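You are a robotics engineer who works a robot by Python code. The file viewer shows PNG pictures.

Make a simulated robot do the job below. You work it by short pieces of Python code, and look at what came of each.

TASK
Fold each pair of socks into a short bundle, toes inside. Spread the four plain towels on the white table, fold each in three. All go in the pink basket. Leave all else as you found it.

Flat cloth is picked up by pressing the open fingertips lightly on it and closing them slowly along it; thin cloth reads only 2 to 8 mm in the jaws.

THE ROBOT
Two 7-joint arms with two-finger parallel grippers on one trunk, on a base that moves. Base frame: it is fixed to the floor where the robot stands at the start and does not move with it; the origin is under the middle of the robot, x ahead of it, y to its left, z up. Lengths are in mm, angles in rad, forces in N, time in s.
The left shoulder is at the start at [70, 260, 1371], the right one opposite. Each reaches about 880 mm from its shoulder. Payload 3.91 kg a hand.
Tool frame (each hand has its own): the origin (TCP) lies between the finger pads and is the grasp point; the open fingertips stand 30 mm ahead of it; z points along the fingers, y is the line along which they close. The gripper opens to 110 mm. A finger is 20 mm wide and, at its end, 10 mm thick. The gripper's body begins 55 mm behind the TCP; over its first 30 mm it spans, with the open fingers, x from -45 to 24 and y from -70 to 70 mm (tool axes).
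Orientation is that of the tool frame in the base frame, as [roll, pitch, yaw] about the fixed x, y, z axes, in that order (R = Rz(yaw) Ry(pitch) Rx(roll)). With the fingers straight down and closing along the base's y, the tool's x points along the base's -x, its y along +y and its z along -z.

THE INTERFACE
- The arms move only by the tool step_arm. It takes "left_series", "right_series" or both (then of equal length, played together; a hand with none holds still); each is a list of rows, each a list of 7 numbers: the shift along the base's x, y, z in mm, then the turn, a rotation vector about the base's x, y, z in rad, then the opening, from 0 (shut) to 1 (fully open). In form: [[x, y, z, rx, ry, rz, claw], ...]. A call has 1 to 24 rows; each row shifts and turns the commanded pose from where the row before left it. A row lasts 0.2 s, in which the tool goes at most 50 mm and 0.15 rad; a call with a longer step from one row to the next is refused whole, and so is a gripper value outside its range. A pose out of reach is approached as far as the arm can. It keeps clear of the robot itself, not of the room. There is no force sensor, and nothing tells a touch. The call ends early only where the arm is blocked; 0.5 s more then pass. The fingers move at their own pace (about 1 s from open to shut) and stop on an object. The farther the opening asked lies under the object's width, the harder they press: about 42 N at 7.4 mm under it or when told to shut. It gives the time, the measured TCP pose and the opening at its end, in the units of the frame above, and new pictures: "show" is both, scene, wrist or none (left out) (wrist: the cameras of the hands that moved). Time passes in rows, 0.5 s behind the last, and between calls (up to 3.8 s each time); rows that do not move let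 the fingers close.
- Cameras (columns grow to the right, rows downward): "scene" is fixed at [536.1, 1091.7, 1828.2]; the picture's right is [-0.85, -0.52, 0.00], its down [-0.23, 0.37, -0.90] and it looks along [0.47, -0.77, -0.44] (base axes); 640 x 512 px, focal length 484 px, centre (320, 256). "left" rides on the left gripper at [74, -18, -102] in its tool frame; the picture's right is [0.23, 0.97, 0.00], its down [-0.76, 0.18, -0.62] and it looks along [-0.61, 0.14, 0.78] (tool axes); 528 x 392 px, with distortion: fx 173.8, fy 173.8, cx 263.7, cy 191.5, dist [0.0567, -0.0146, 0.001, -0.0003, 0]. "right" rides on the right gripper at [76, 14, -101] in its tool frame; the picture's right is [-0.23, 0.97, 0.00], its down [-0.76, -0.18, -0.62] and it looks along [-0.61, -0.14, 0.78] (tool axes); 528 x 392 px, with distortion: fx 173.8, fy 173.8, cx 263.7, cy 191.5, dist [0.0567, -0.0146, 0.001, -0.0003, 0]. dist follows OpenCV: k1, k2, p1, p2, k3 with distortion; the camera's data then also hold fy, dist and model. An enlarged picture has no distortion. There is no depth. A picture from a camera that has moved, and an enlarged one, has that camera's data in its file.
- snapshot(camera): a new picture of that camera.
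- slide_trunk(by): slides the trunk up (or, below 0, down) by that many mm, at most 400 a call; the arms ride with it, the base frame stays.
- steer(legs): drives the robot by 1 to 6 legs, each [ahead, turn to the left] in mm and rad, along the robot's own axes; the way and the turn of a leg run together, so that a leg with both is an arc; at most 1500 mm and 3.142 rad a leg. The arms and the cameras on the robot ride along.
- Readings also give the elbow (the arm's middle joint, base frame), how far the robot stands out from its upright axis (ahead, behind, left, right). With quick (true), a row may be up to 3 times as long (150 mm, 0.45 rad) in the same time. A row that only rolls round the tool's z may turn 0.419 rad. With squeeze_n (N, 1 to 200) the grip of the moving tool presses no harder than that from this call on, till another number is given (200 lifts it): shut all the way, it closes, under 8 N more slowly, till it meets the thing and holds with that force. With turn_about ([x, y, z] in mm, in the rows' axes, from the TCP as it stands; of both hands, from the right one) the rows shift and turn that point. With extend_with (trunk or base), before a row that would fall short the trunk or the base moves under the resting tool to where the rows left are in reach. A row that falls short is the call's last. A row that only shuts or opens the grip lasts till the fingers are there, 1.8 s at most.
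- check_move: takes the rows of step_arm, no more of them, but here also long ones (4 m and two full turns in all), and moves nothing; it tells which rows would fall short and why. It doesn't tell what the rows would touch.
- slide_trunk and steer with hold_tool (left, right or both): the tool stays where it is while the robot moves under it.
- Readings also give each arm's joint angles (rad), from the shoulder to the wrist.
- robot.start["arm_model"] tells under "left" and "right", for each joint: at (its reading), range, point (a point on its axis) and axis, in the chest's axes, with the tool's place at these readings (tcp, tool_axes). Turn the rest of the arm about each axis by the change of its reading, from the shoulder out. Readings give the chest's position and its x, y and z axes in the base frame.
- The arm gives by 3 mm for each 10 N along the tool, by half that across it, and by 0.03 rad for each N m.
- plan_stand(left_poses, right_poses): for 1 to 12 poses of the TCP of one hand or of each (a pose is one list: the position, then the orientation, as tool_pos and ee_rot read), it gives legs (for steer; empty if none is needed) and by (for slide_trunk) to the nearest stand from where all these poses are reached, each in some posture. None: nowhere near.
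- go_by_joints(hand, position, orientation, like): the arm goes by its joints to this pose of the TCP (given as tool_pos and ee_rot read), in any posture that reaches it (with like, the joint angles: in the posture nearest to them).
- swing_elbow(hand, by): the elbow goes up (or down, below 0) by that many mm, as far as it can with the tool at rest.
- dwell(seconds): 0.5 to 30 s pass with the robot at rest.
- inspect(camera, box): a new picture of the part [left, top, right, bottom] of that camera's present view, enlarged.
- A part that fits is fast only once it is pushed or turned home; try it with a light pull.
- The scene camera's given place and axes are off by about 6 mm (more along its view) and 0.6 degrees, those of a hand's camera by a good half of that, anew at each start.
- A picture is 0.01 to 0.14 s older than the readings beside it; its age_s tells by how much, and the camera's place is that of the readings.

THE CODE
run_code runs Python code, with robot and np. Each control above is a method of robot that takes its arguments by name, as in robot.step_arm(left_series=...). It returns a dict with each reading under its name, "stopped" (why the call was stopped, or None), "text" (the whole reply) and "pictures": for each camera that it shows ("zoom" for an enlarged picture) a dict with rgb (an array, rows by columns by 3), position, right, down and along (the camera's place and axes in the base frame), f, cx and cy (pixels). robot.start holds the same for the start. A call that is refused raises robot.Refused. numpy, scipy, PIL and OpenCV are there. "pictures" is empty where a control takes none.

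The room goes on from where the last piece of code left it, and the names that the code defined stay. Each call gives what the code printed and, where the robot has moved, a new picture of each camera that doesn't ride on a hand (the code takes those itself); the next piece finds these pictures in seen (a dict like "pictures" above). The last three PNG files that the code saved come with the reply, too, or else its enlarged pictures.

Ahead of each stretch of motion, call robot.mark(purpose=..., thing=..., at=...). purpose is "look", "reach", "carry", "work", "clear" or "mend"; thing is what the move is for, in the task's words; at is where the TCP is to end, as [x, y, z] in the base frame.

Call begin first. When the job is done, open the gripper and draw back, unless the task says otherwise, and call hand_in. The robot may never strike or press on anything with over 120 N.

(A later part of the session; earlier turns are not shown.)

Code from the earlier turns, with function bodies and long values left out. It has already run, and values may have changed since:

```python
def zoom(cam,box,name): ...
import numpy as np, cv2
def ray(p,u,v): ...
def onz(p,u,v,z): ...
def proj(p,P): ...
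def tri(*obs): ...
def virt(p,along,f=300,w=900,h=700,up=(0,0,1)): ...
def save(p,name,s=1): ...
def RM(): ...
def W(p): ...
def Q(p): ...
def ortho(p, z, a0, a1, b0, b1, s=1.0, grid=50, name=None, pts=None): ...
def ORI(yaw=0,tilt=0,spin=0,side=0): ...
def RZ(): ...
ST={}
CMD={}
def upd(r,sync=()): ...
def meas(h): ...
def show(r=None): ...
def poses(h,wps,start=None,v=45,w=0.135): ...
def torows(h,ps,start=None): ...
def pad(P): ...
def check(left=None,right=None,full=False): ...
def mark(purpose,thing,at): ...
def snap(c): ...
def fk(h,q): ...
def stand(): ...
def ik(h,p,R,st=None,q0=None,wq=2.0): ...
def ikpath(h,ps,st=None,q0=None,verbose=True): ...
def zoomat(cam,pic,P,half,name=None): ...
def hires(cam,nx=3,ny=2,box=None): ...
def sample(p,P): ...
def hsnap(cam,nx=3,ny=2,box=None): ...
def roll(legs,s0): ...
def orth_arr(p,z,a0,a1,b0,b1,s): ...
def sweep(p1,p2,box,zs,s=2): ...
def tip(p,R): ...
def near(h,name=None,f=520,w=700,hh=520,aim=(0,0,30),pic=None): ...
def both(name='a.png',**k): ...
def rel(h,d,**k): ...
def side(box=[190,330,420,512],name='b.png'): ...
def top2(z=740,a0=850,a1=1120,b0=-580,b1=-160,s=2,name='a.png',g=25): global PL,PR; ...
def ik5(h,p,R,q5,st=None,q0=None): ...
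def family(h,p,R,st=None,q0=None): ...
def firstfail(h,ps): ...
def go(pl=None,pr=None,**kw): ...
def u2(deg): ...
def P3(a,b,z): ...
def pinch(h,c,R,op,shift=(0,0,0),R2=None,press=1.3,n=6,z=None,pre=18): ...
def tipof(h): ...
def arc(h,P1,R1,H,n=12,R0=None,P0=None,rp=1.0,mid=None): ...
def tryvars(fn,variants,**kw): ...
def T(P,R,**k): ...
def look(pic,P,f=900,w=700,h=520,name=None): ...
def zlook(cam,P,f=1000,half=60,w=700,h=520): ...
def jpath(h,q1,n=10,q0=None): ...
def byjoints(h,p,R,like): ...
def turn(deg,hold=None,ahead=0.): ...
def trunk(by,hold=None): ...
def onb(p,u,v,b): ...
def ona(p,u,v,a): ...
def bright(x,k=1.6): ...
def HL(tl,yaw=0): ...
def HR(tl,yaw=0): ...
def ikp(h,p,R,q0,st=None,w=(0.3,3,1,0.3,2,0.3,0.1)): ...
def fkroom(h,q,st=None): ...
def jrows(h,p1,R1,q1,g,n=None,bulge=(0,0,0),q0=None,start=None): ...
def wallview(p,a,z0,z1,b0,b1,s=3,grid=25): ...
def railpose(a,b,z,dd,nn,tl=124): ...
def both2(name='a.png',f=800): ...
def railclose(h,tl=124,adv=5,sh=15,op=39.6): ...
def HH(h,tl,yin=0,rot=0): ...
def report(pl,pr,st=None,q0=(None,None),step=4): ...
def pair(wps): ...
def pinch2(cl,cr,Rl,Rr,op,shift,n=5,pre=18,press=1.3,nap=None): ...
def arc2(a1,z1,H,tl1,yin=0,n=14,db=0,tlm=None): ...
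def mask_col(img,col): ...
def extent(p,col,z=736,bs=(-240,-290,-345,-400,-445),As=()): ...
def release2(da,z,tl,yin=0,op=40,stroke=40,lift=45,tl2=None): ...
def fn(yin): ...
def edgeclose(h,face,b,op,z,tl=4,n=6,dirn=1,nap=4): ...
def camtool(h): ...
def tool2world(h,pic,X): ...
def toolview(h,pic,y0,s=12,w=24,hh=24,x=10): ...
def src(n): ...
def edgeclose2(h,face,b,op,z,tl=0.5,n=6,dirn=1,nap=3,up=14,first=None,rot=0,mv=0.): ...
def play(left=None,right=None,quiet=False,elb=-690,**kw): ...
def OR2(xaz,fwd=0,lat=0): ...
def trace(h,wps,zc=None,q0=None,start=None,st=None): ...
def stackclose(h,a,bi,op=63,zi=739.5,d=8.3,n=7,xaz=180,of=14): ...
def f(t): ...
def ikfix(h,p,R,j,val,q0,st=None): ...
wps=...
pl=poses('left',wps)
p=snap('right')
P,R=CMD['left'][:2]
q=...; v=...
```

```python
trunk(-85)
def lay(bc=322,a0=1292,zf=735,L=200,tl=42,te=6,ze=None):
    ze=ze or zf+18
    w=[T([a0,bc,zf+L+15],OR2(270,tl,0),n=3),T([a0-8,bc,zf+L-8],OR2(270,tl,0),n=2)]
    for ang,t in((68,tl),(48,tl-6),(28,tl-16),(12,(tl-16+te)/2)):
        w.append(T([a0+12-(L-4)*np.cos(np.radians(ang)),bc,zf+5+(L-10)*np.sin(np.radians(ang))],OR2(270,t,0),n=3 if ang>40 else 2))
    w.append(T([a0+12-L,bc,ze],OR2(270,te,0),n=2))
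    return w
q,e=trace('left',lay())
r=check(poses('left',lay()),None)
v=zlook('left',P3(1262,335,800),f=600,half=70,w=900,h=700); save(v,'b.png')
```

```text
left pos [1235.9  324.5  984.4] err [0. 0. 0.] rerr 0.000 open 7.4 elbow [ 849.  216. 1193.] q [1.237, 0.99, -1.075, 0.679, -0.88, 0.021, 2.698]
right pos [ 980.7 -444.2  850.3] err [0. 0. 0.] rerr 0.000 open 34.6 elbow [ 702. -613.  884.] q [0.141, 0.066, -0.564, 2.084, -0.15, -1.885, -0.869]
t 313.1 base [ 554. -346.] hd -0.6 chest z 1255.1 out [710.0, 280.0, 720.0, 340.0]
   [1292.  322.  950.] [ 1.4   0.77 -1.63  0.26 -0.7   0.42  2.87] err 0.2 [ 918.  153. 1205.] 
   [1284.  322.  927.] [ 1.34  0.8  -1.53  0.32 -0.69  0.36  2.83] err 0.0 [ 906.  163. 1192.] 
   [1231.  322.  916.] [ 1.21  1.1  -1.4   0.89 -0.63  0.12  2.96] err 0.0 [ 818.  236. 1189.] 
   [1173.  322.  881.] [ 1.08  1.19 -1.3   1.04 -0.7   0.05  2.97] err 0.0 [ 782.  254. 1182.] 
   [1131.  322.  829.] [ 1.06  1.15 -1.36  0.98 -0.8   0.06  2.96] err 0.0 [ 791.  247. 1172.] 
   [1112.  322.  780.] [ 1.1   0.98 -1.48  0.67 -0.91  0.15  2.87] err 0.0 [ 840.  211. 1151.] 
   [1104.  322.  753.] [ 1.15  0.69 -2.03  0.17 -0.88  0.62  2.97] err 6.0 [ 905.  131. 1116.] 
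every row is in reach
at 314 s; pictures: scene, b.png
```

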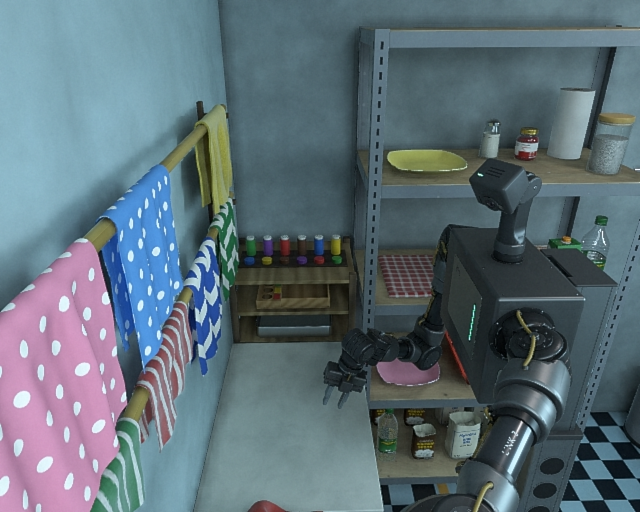

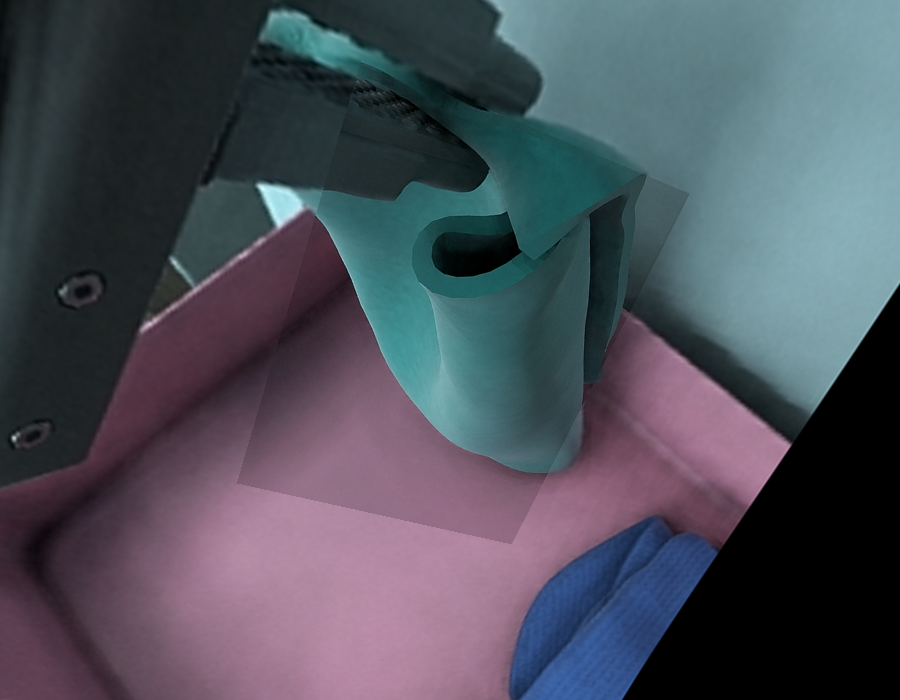

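```python
w=lay()
go(poses('left',w[:-1]))
p=hsnap('left'); ortho(p,742,1000,1345,160,460,2.4,25,name='a.png')
v=look(p,P3(1180,325,745),f=350,w=900,h=700); save(v,'b.png')
```

```text
every row is in reach
left pos [1102.4  322.4  808.4] err [-1.7  0.4  0.1] rerr 0.003 open 7.0 elbow [ 838.  206. 1134.] q [0.991, 0.948, -1.093, 0.578, -1.04, -0.038, 2.649]
right pos [ 980.7 -444.   849.9] err [ 0.   0.2 -0.4] rerr 0.001 open 34.6 elbow [ 702. -613.  884.] q [0.14, 0.066, -0.564, 2.084, -0.15, -1.883, -0.869]
t 318.3 base [ 554. -346.] hd -0.6 chest z 1255.2 out [580.0, 280.0, 730.0, 340.0]
at 318 s; pictures: scene, a.png, b.png
```

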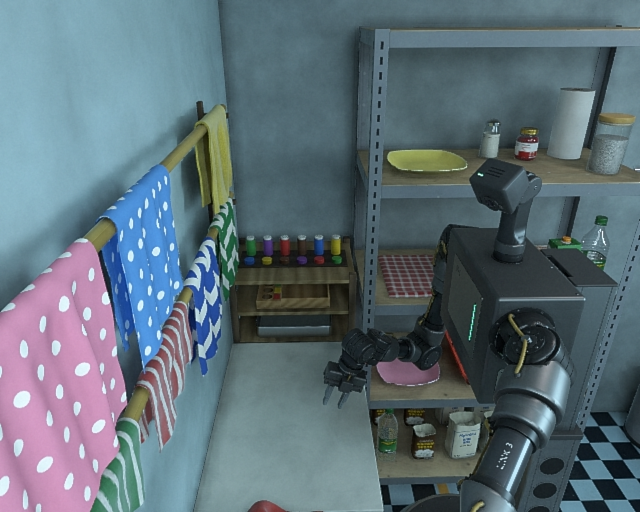

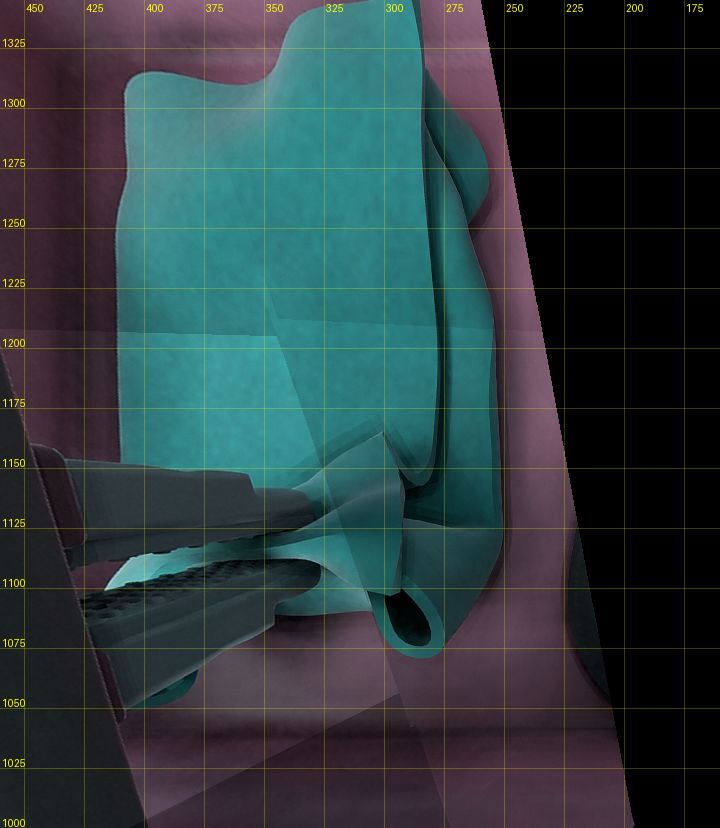

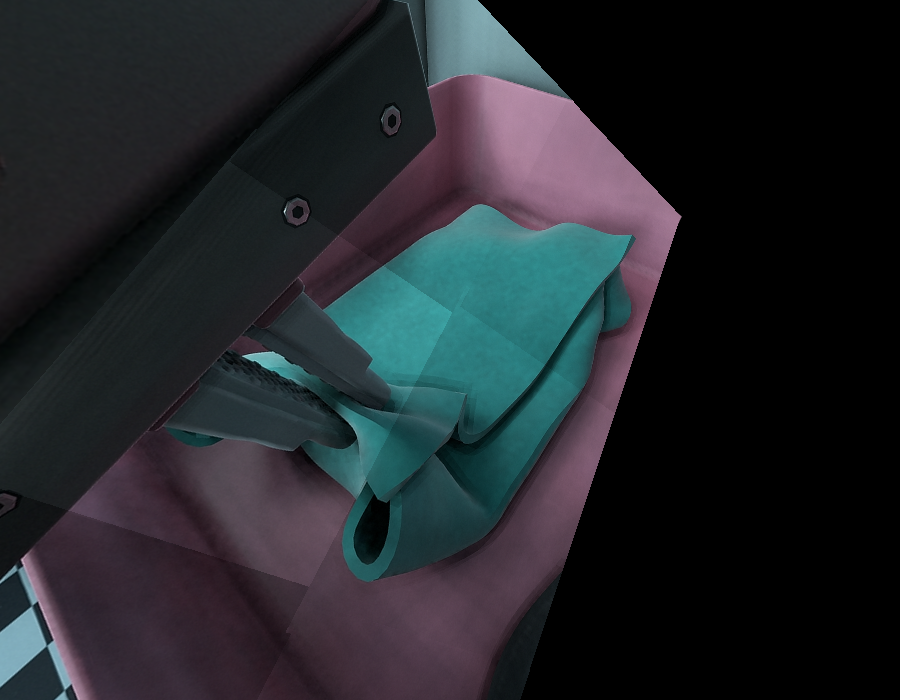

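```python
v=zlook('left',P3(1270,310,750),f=1500,half=50,w=1000,h=760); save(v,'b.png')
PB1=hsnap('left')
```

```text
at 318 s; pictures: b.png
```

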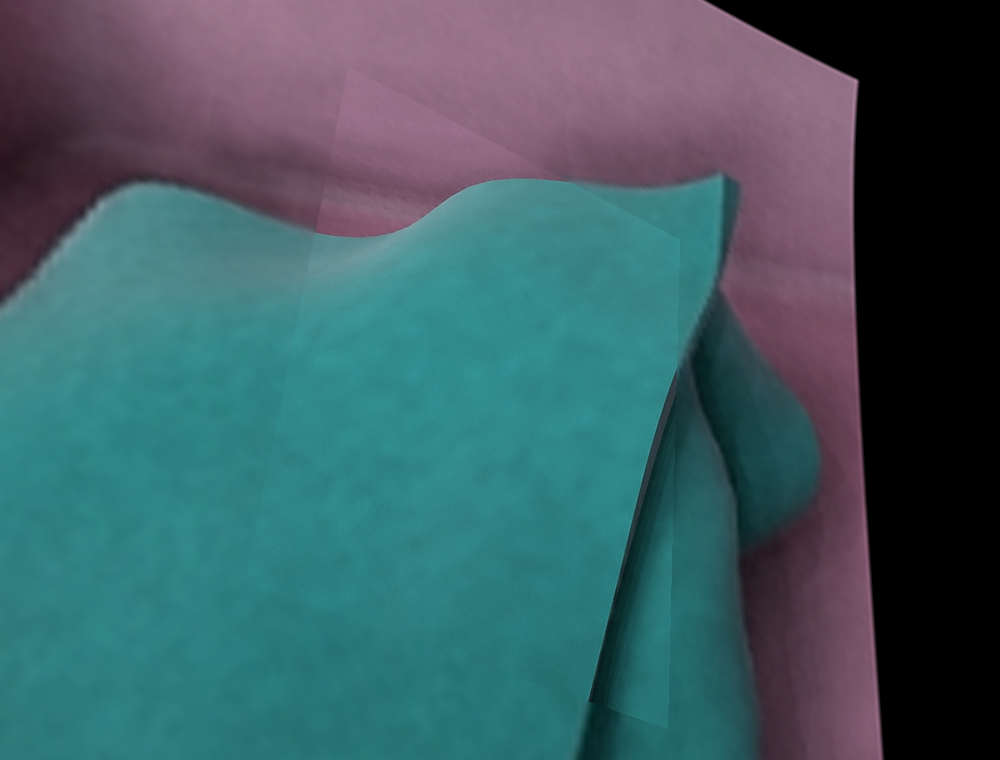

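```python
mark('mend','folded teal towel',[1080,322,785])
def lay(bc=322,ac=1308,zf=735,L=226,tl=42,te=6,ze=None):
    ze=ze or zf+20; w=[]
    for ang,t,n in((83,tl,2),(68,tl,2),(48,tl-6,3),(28,tl-16,2),(12,(tl-16+te)/2,2)):
        w.append(T([ac-L*np.cos(np.radians(ang)),bc,zf+2+(L+(6 if ang>60 else 0))*np.sin(np.radians(ang))],OR2(270,t,0),n=n))
    w.append(T([ac+1-L,bc,ze],OR2(270,te,0),n=2))
    return w
up=[T([1140,322,880],OR2(270,30,0),n=3),T([1215,322,985],OR2(270,42,0),n=4),T([1286,322,1000],OR2(270,44,0),n=3)]
go(poses('left',up))
v=zlook('left',P3(1290,325,800),f=600,half=70,w=900,h=700); save(v,'b.png')
r=check(poses('left',lay()),None)
```

```text
every row is in reach
left pos [1262.3  322.7 1021. ] err [-2.9  0.7 -0.6] rerr 0.008 open 7.0 elbow [ 885.  190. 1216.] q [1.36, 0.881, -0.997, 0.445, -0.958, -0.023, 2.524]
right pos [ 980.5 -443.5  850. ] err [-0.2  0.7 -0.3] rerr 0.001 open 34.6 elbow [ 702. -613.  883.] q [0.141, 0.065, -0.564, 2.087, -0.148, -1.888, -0.871]
t 320.9 base [ 554. -346.] hd -0.6 chest z 1253.7 out [740.0, 280.0, 730.0, 340.0]
every row is in reach
at 322 s; pictures: scene, b.png
```

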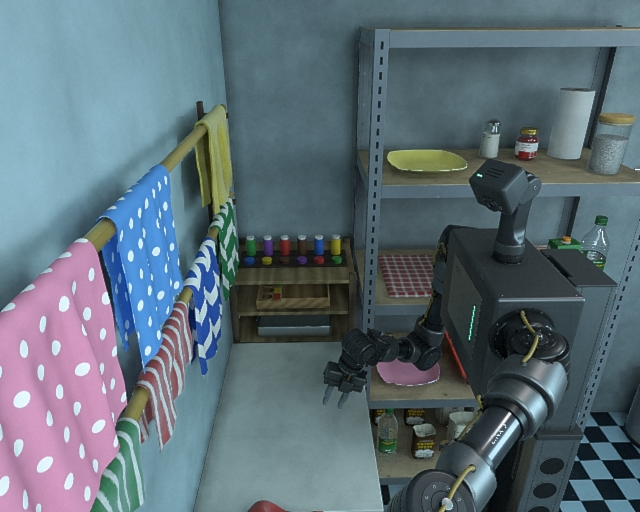

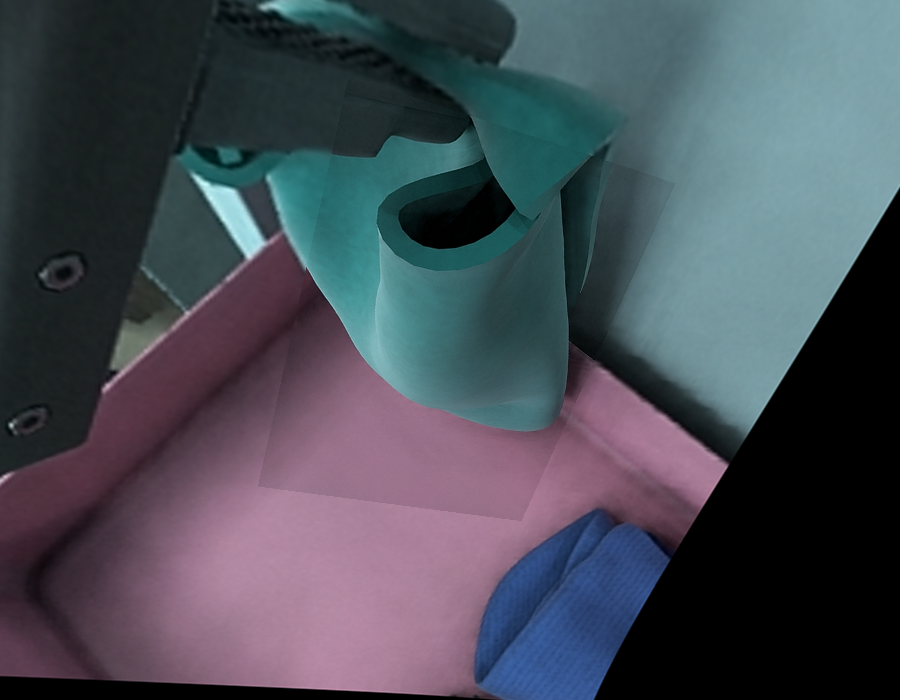

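```python
mark('carry','folded teal towel',[1080,322,785])
w=lay()
go(poses('left',w[:-1]))
p=hsnap('left'); ortho(p,742,1000,1345,160,460,2.4,25,name='a.png')
v=look(p,P3(1180,325,745),f=350,w=900,h=700); save(v,'b.png')
v=zlook('left',P3(1270,310,750),f=1500,half=50,w=1000,h=760); save(v,'c.png')
```

```text
every row is in reach
left pos [1076.6  322.1  812.9] err [-2.   0.1  0.1] rerr 0.004 open 7.0 elbow [ 796.  229. 1127.] q [0.834, 1.044, -0.88, 0.798, -1.08, -0.145, 2.691]
right pos [ 980.5 -444.2  850. ] err [-0.1 -0.  -0.3] rerr 0.001 open 34.6 elbow [ 702. -613.  883.] q [0.141, 0.065, -0.564, 2.087, -0.148, -1.888, -0.871]
t 324.4 base [ 554. -346.] hd -0.6 chest z 1253.7 out [560.0, 280.0, 740.0, 340.0]
at 325 s; pictures: scene, a.png, b.png, c.png
```

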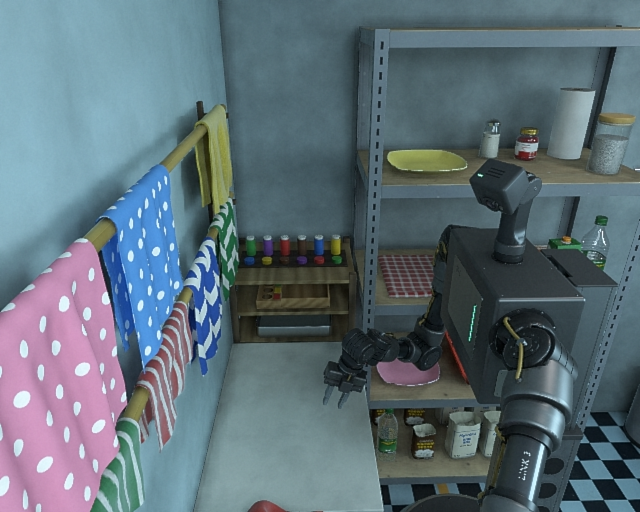

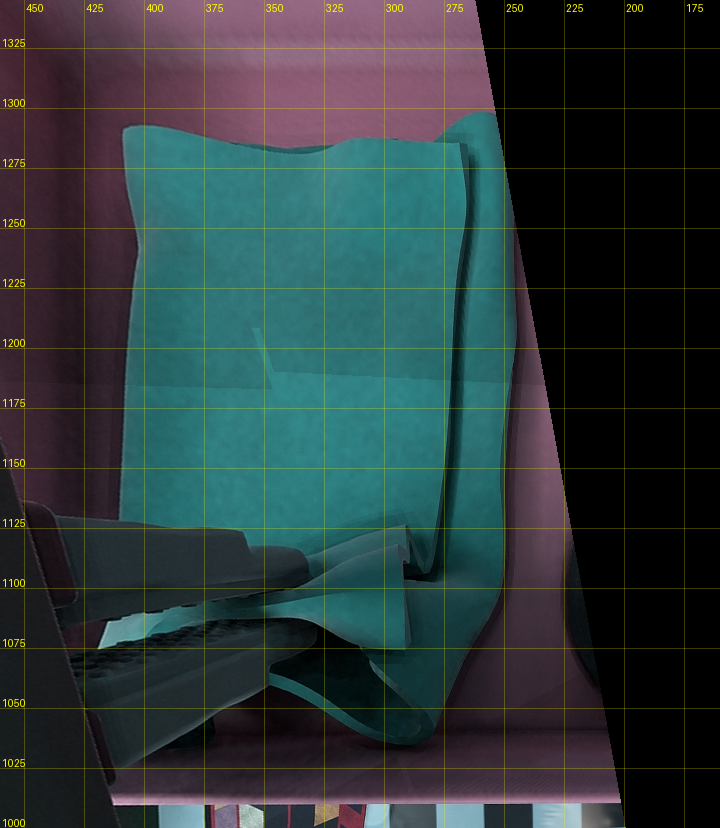

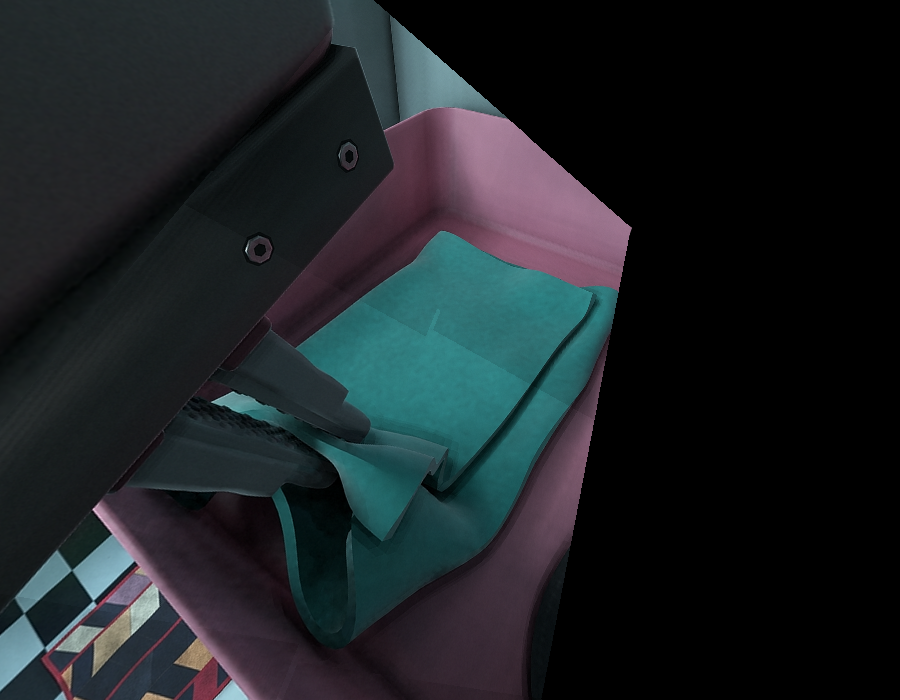

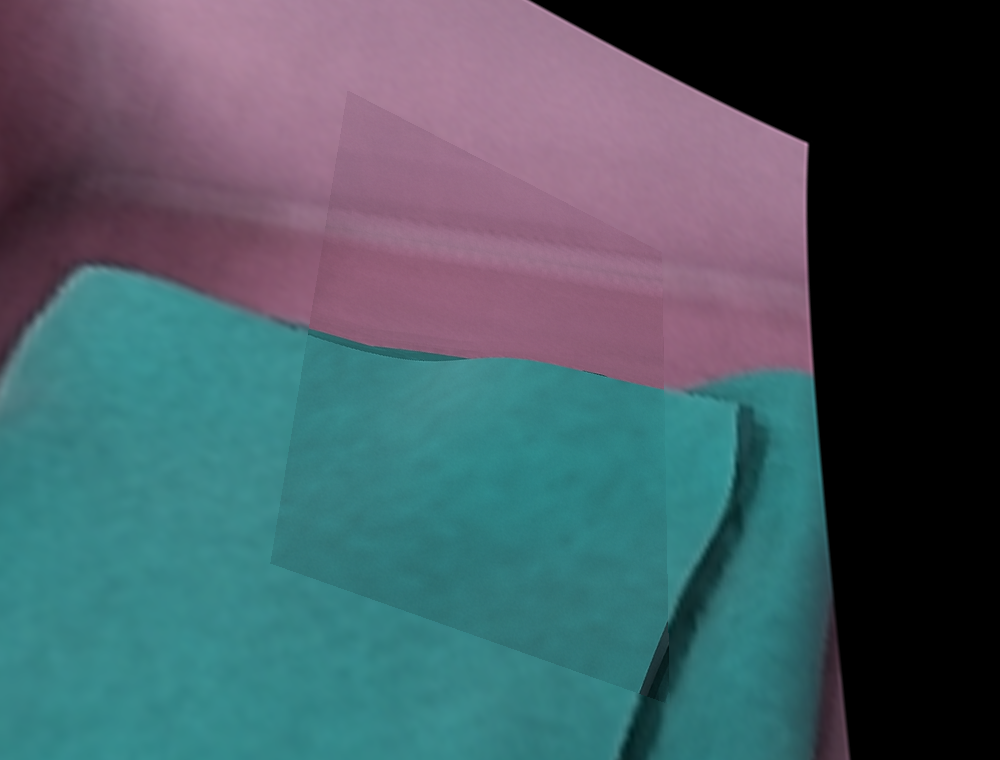

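```python
def f(t):
    return poses('left',[T([1088,322,756],OR2(270,t+3,0),n=2),T([1103,322,751],OR2(270,t,0),n=2)]),None
tryvars(f,[(7,),(9,),(11,)])
p=hsnap('left'); ortho(p,742,1000,1345,160,460,2.4,25,name='a.png')
v=look(p,P3(1150,325,745),f=350,w=900,h=700); save(v,'b.png')
```

```text
variant (7,)
left pos [1098.6  321.7  779.8] err [-0.7 -0.3 -1. ] rerr 0.007 open 7.0 elbow [ 849.  163. 1074.] q [0.784, 0.691, 0.318, 0.36, -0.744, -1.133, 1.564]
right pos [ 980.7 -444.2  849.8] err [ 0.   0.  -0.5] rerr 0.001 open 34.6 elbow [ 702. -613.  884.] q [0.141, 0.066, -0.564, 2.084, -0.15, -1.883, -0.869]
t 328.3 base [ 554. -346.] hd -0.6 chest z 1255.0 out [590.0, 280.0, 710.0, 340.0]
at 328 s; pictures: scene, a.png, b.png
```

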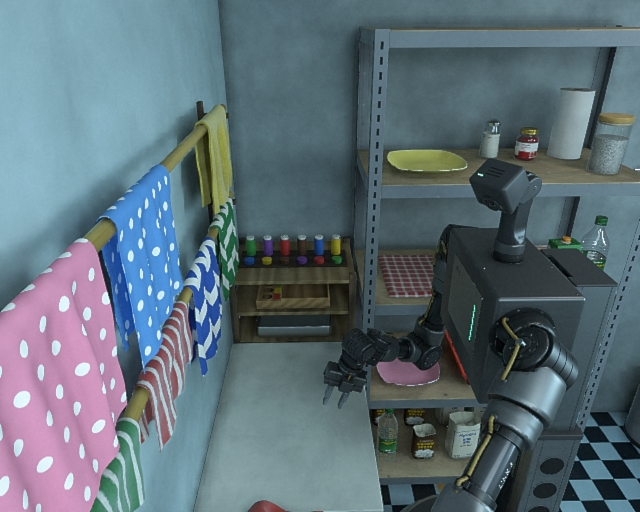

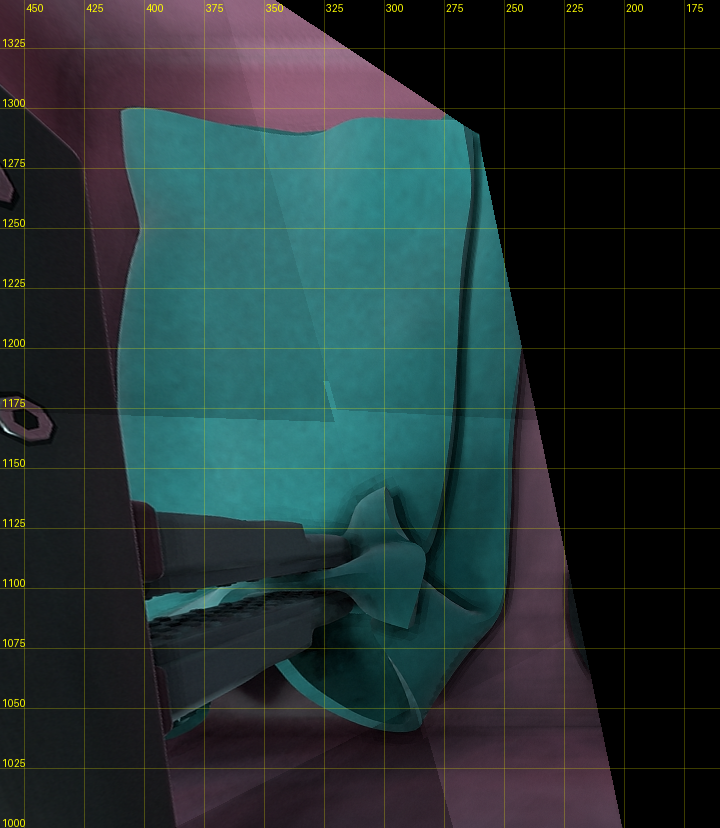

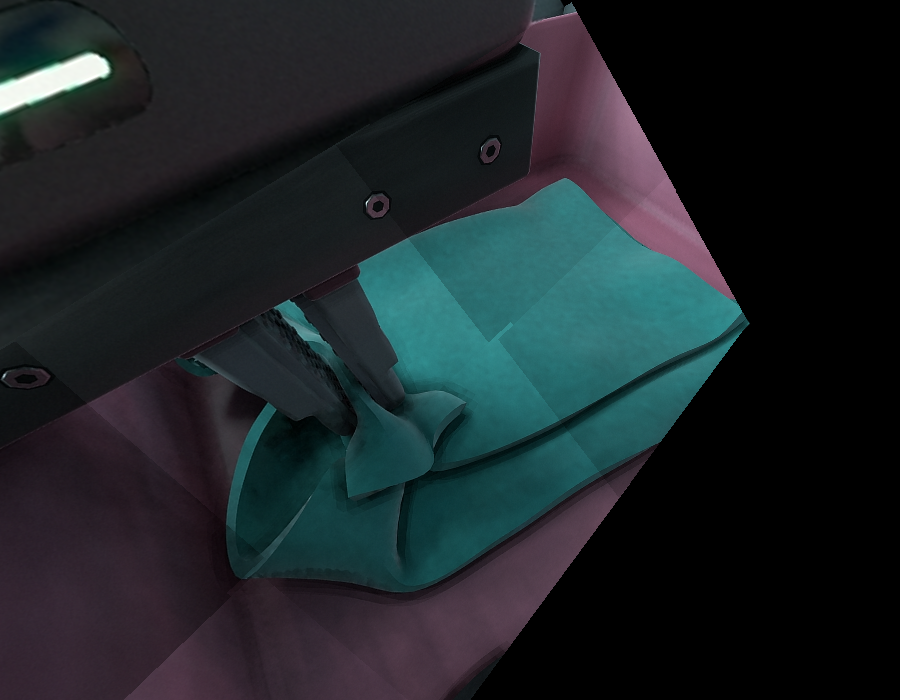

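```python
mark('clear','folded teal towel',[1090,300,900])
def f(t):
    return poses('left',[T([1097,322,752],OR2(270,t,0),g=0.2,n=1),T([1087,322,753],OR2(270,t,0),g=0.38,n=2),T([1080,322,765],OR2(270,t,0),n=2),T([1090,322,830],OR2(270,t+6,0),n=2),T([1110,305,885],OR2(270,t+12,0),n=2)]),None
tryvars(f,[(6,),(8,),(10,)])
p=hsnap('left'); ortho(p,742,1000,1345,120,460,2.4,25,name='a.png')
v=look(p,P3(1150,325,745),f=450,w=900,h=700); save(v,'b.png')
```

```text
variant (6,)
left pos [1099.7  305.1  911.7] err [-1.   0.1 -1.8] rerr 0.002 open 42.2 elbow [ 862.  129. 1049.] q [0.799, 0.532, 1.009, 0.902, -1.454, -1.731, 1.941]
right pos [ 980.9 -444.   849.9] err [ 0.2  0.2 -0.4] rerr 0.001 open 34.6 elbow [ 702. -613.  884.] q [0.141, 0.066, -0.565, 2.084, -0.15, -1.883, -0.869]
t 330.6 base [ 554. -346.] hd -0.6 chest z 1255.4 out [580.0, 280.0, 730.0, 340.0]
at 331 s; pictures: scene, a.png, b.png
```

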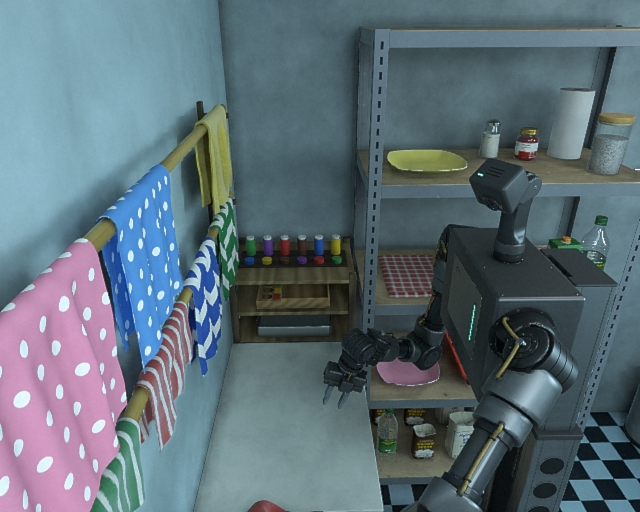

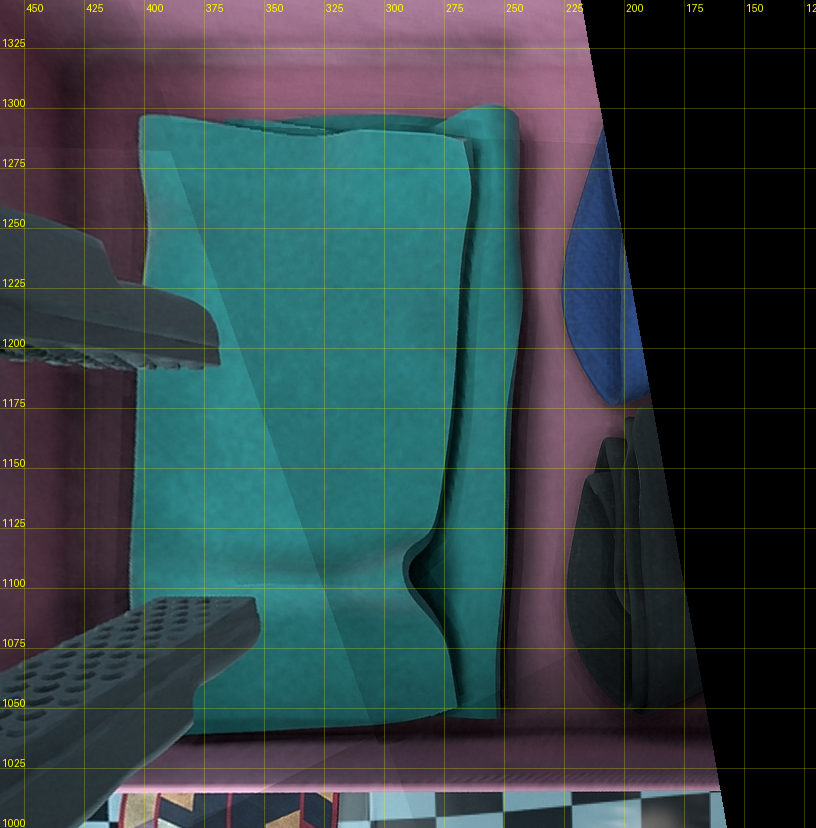

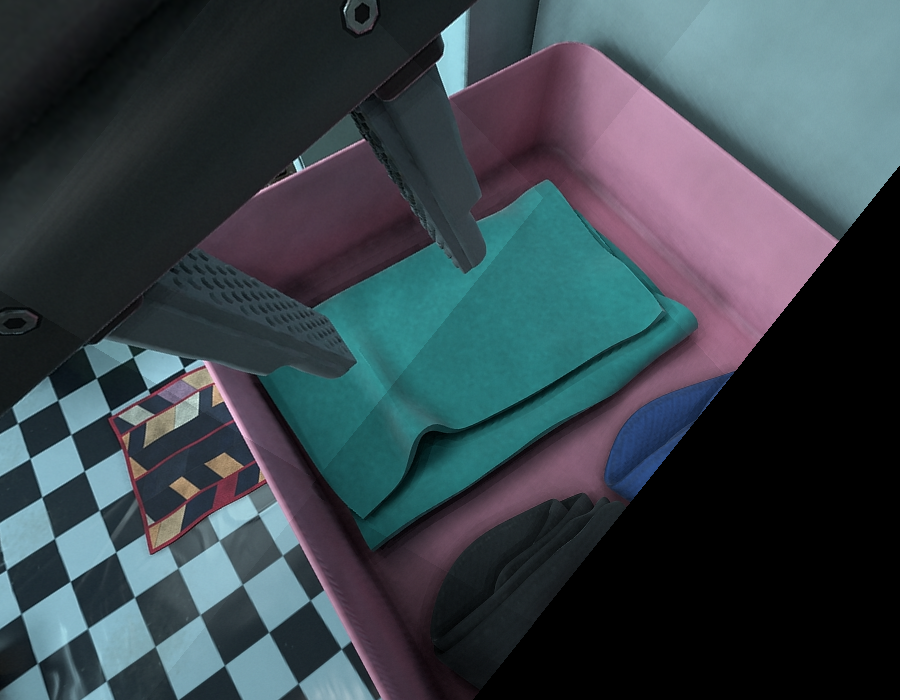

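```python
mark('reach','red towel',[1030,-145,765])
def f(x,t):
    return poses('left',[T([1120,160,935],OR2((270+x)/2,t,0),n=5),T([1105,-50,935],OR2(x,t,0),g=0.45,n=6)]),None
for v in [(225,20),(240,20),(200,28)]:
    pl,_=f(*v); print(v); report(pl,None); check(pl,None)
```

```text
(225, 20)
left maxerr 21.5 elbow b -80.0 76.0 q2min 0.01 |q5|max 1.44 q6min -1.98 end [ 0.37  0.01  0.11  2.04  0.   -1.98  0.72] [792. -80. 914.]
left hand would fall short: row 6, 7, 8, 9, 10, 11 (row 6: joint 6 at its end (1 is at the shoulder); short by 23.0 mm and 0.035 rad; another posture of the arm reaches the last pose; with extend_with the robot looks for a place from which the rows are in reach)
(240, 20)
left maxerr 21.5 elbow b -80.0 76.0 q2min 0.01 |q5|max 1.44 q6min -1.98 end [ 0.37  0.01  0.11  2.04  0.   -1.98  0.97] [792. -80. 914.]
left hand would fall short: row 6, 7, 8, 9, 10, 11 (row 6: joint 6 at its end (1 is at the shoulder); short by 23.0 mm and 0.035 rad; another posture of the arm reaches the last pose; with extend_with the robot looks for a place from which the rows are in reach)
(200, 28)
left maxerr 0.1 elbow b -157.0 72.0 q2min -0.23 |q5|max 1.44 q6min -1.98 end [ 0.41 -0.22  0.42  2.11 -0.45 -1.98  0.37] [ 800. -157.  926.]
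left hand would fall short: row 7, 8, 9, 10, 11 (row 7: the arm would meet the robot's body; short by 23.0 mm and 0.07 rad; another posture of the arm reaches the last pose; with extend_with the robot looks for a place from which the rows are in reach)
at 331 s; pictures: scene
```

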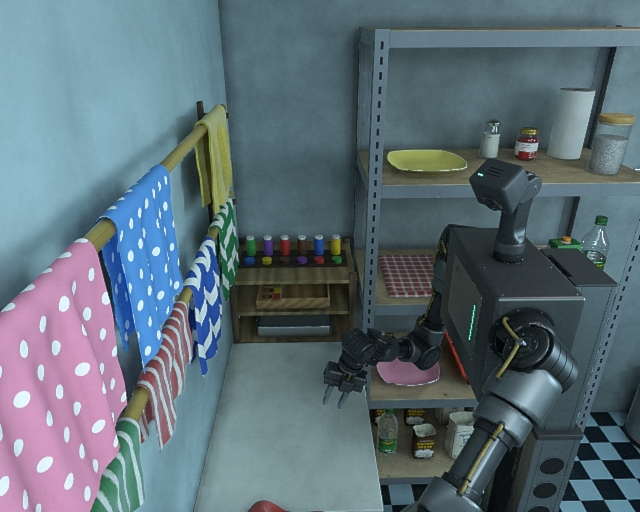

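```python
trunk(100)
def f(x,t,z):
    return poses('left',[T([1125,150,z+15],OR2((270+x)/2,t,0),n=5),T([1120,-50,z],OR2(x,t,0),g=0.45,n=6)]),None
for v in [(235,20,925),(235,25,925),(215,28,915)]:
    pl,_=f(*v); print(v); report(pl,None); check(pl,None)
```

```text
left pos [1100.5  304.9 1011.2] err [0. 0. 0.] rerr 0.000 open 42.2 elbow [ 862.  129. 1149.] q [0.801, 0.531, 1.009, 0.901, -1.454, -1.735, 1.941]
right pos [ 980.8 -443.4  949.4] err [0. 0. 0.] rerr 0.000 open 34.6 elbow [ 702. -613.  984.] q [0.141, 0.066, -0.567, 2.084, -0.15, -1.885, -0.867]
t 332.5 base [ 554. -346.] hd -0.6 chest z 1354.7 out [580.0, 280.0, 730.0, 340.0]
(235, 20, 925)
left maxerr 0.0 elbow b -169.0 85.0 q2min -0.28 |q5|max 1.44 q6min -1.92 end [ 0.54 -0.28  0.82  1.69 -1.44 -1.91  1.62] [ 834. -169. 1048.]
every row is in reach
(235, 25, 925)
left maxerr 0.0 elbow b -160.0 82.0 q2min -0.25 |q5|max 1.44 q6min -1.87 end [ 0.47 -0.25  0.76  1.75 -1.44 -1.78  1.68] [ 814. -160. 1034.]
every row is in reach
(215, 28, 915)
left maxerr 0.0 elbow b -129.0 82.0 q2min -0.17 |q5|max 1.44 q6min -1.83 end [ 0.39 -0.16  0.62  1.76 -1.44 -1.64  1.48] [ 791. -128. 1016.]
every row is in reach
at 332 s; pictures: scene
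```

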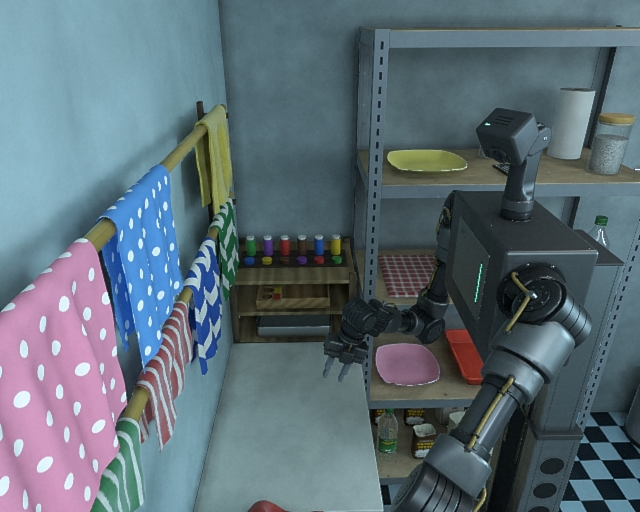

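```python
pl,_=f(235,22,925)
go(pl[:7]); PV1=hsnap('left')
go(pl[7:]); PV2=hsnap('left')
v1=look(PV1,P3(1210,0,750),f=800,w=900,h=700); v2=look(PV2,P3(1150,-60,750),f=700,w=1000,h=760)
save(v1,'a.png'); save(v2,'b.png'); ortho(PV2,745,980,1345,-220,140,2.5,25,name='c.png')
```

```text
every row is in reach
left pos [1111.8   83.   963.6] err [-0.3 -0.3  0.8] rerr 0.007 open 49.0 elbow [ 852.  -94. 1051.] q [0.595, -0.093, 0.986, 1.632, -1.178, -1.817, 1.386]
right pos [ 980.7 -444.   949.9] err [-0.2 -0.6  0.5] rerr 0.003 open 34.6 elbow [ 702. -613.  984.] q [0.141, 0.066, -0.567, 2.084, -0.148, -1.885, -0.867]
t 334.3 base [ 554. -346.] hd -0.6 chest z 1355.1 out [600.0, 280.0, 490.0, 340.0]
every row is in reach
left pos [1107.9  -50.8  953.4] err [-0.8 -0.8  0.6] rerr 0.004 open 49.0 elbow [ 798. -147. 1024.] q [0.415, -0.209, 0.602, 1.766, -1.112, -1.785, 1.491]
right pos [ 980.6 -443.9  949.8] err [-0.2 -0.6  0.4] rerr 0.003 open 34.6 elbow [ 702. -613.  984.] q [0.141, 0.066, -0.565, 2.084, -0.148, -1.883, -0.867]
t 335.7 base [ 554. -346.] hd -0.6 chest z 1355.3 out [600.0, 280.0, 380.0, 340.0]
at 336 s; pictures: scene, a.png, b.png, c.png
```

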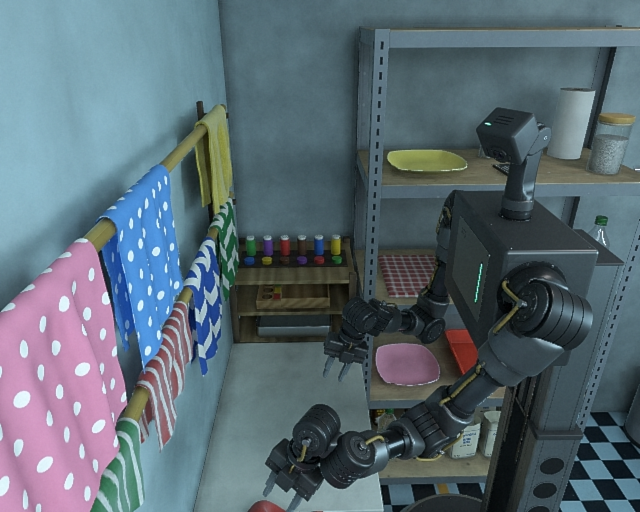

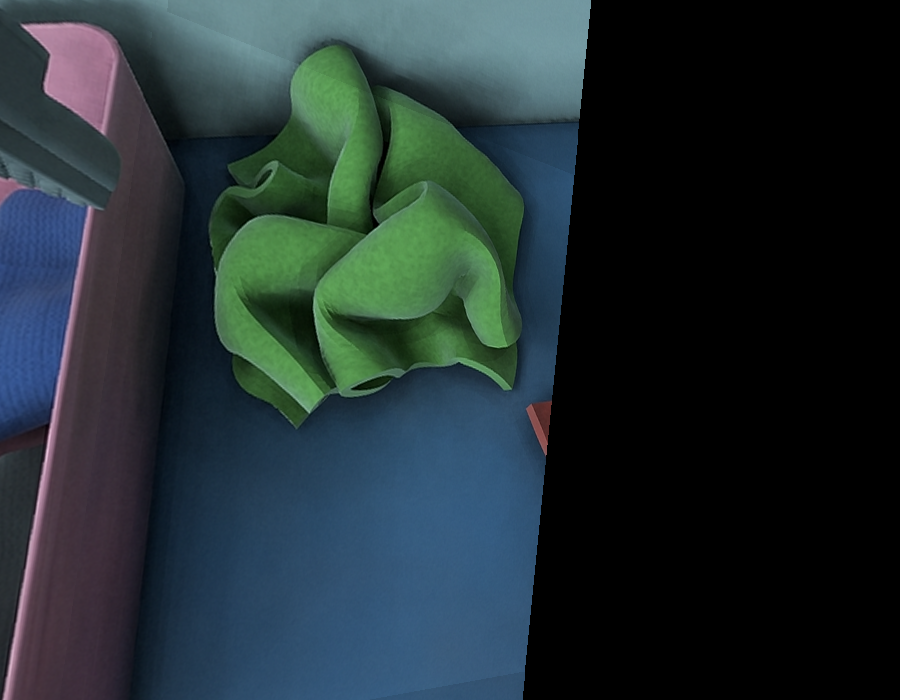

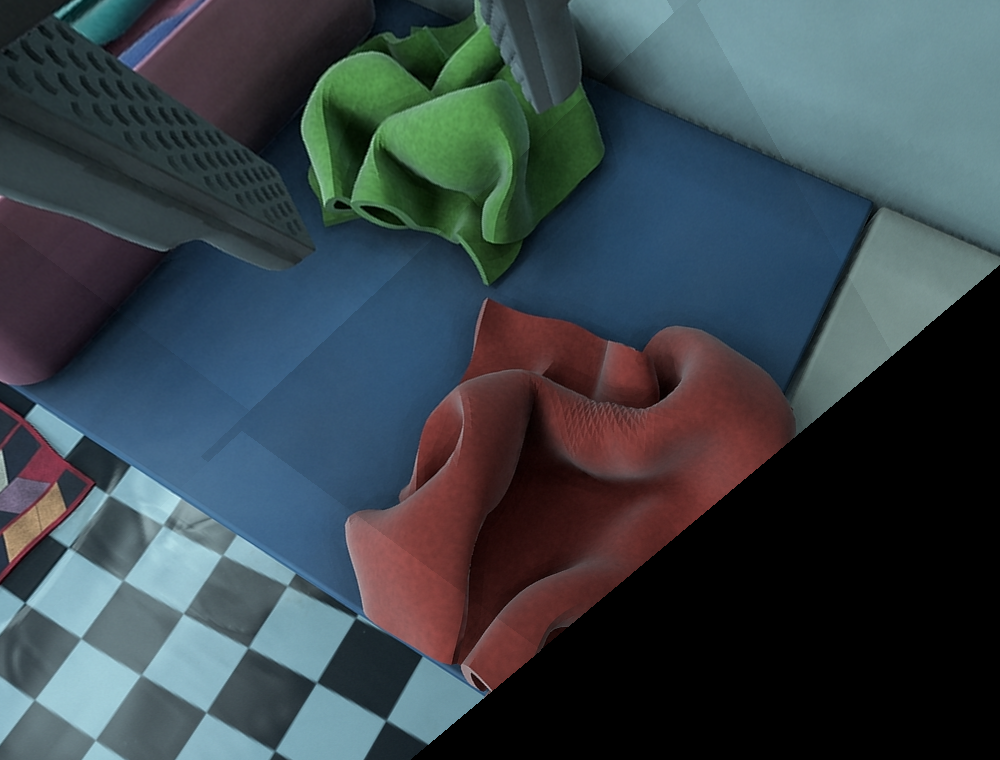

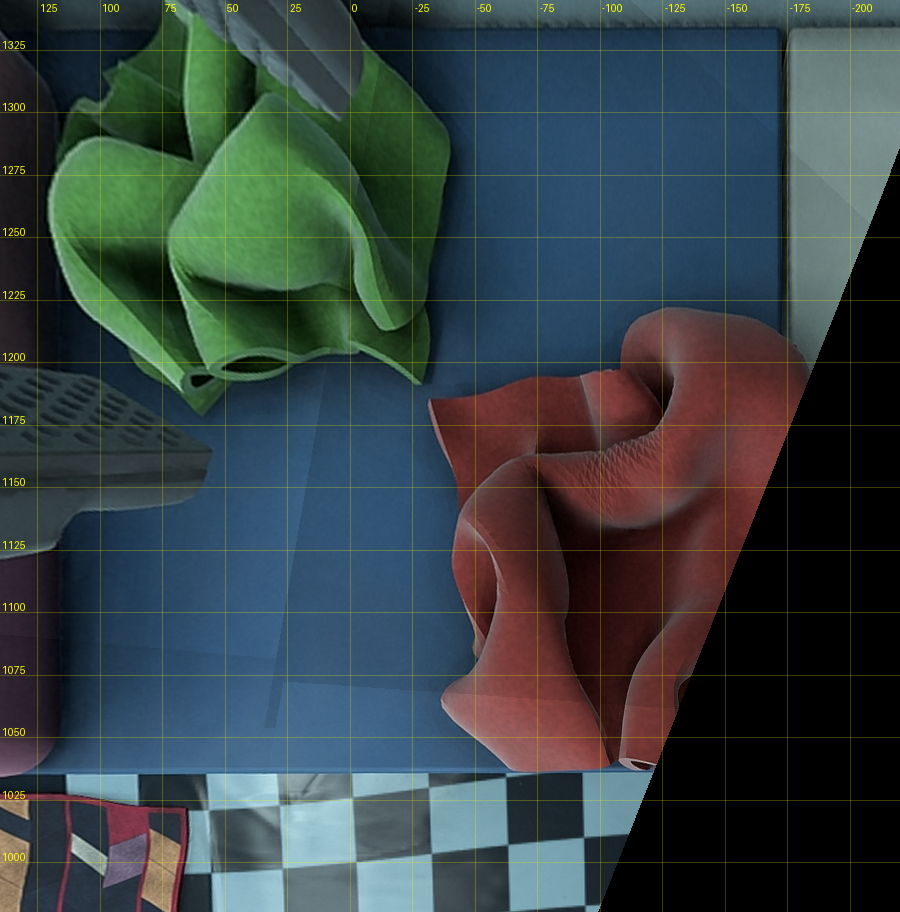

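```python
def f(x,t):
    return poses('left',[T([1060,-125,850],OR2((235+x)/2,(22+t)/2,0),n=4),T([1036,-150,795],OR2(x,t,0),g=0.45,n=4)]),None
pl,_=f(272,6); report(pl,None)
tryvars(f,[(272,6),(272,12)])
PV3=hsnap('left')
v=look(PV3,P3(1045,-140,740),f=600,w=1000,h=760); save(v,'b.png'); ortho(PV3,736,970,1150,-220,-40,4.5,25,name='c.png')
```

```text
left maxerr 0.0 elbow b -146.0 -110.0 q2min -0.2 |q5|max 1.09 q6min -1.78 end [ 0.18 -0.07  0.08  1.57 -0.83 -1.68  2.37] [ 725. -110.  990.]
variant (272, 6)
left pos [1032.9 -149.7  825.3] err [0.  0.3 0.5] rerr 0.007 open 49.0 elbow [ 721. -108.  988.] q [0.176, -0.063, 0.038, 1.581, -0.728, -1.679, 2.304]
right pos [ 980.8 -443.9  949.7] err [-0.  -0.6  0.3] rerr 0.003 open 34.6 elbow [ 702. -613.  983.] q [0.141, 0.066, -0.565, 2.086, -0.148, -1.885, -0.869]
t 337.9 base [ 554. -346.] hd -0.6 chest z 1354.6 out [530.0, 280.0, 320.0, 340.0]
at 338 s; pictures: scene, b.png, c.png
```

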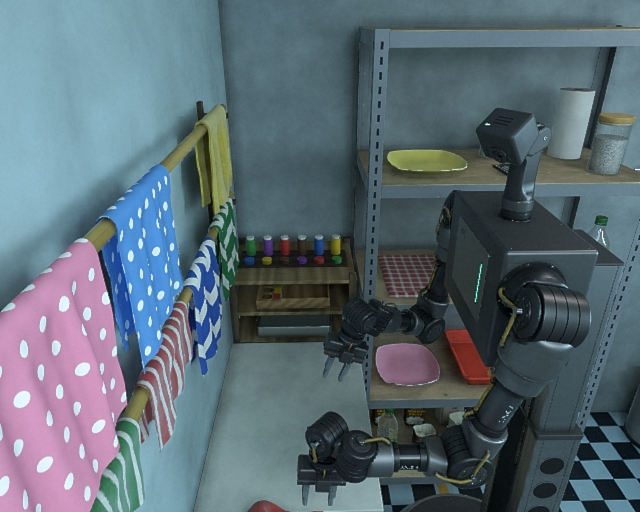

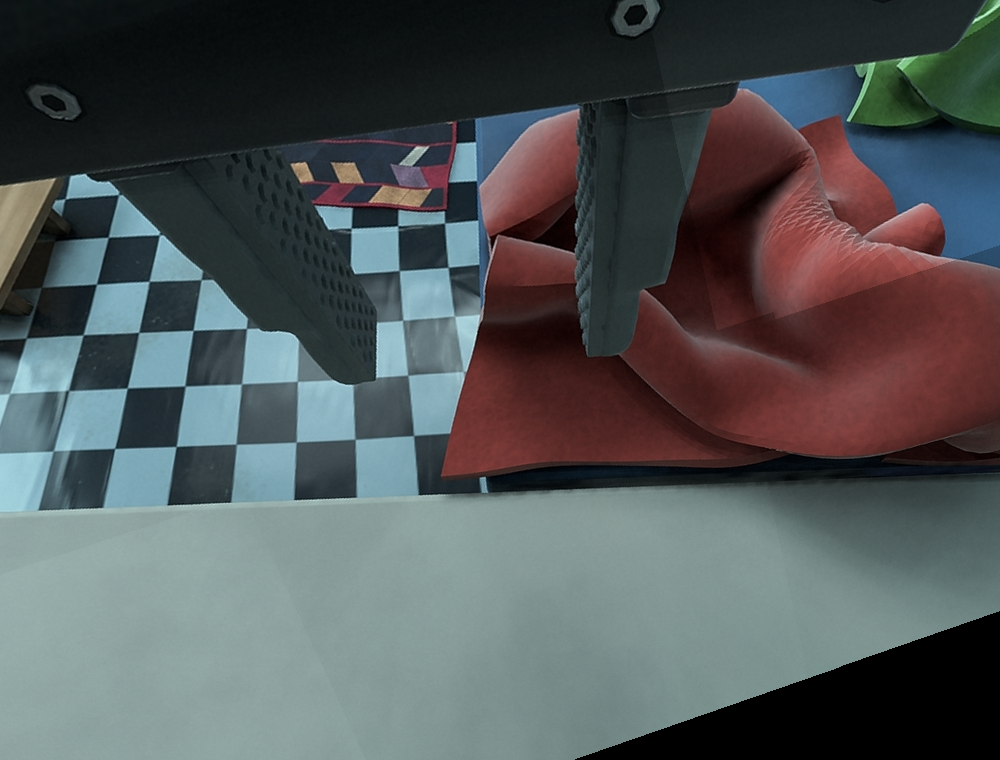

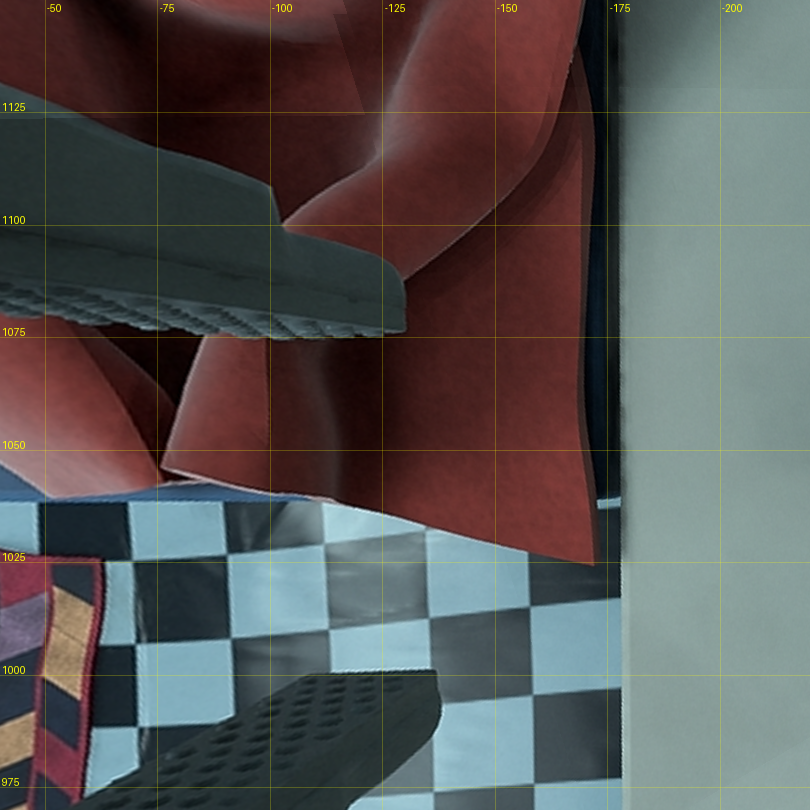

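```python
pl=edgeclose2('left',1059,-153,48,733.2,tl=-0.8,rot=180,dirn=-1,up=14,nap=3)
print([ (np.round(p[0]+p[1].apply([0,s*p[2]*55,30]),1)) for p in pl[4:5] for s in(-1,1)])
go(pl)
near('left','a.png',f=700,w=900,hh=700)
```

```text
[array([1059. , -153. ,  733.2]), array([1011. , -153. ,  732.5])]
every row is in reach
left pos [1056.8 -152.6  764.5] err [0.3 0.4 1.3] rerr 0.004 open 4.2 elbow [ 769.  -78. 1004.] q [0.309, 0.028, -0.108, 1.213, -0.681, -1.478, 2.349]
right pos [ 980.7 -444.   949.8] err [-0.2 -0.6  0.4] rerr 0.003 open 34.6 elbow [ 702. -613.  984.] q [0.141, 0.066, -0.565, 2.084, -0.148, -1.883, -0.867]
t 340.5 base [ 554. -346.] hd -0.6 chest z 1355.2 out [560.0, 280.0, 320.0, 340.0]
at 341 s; pictures: scene, a.png
```

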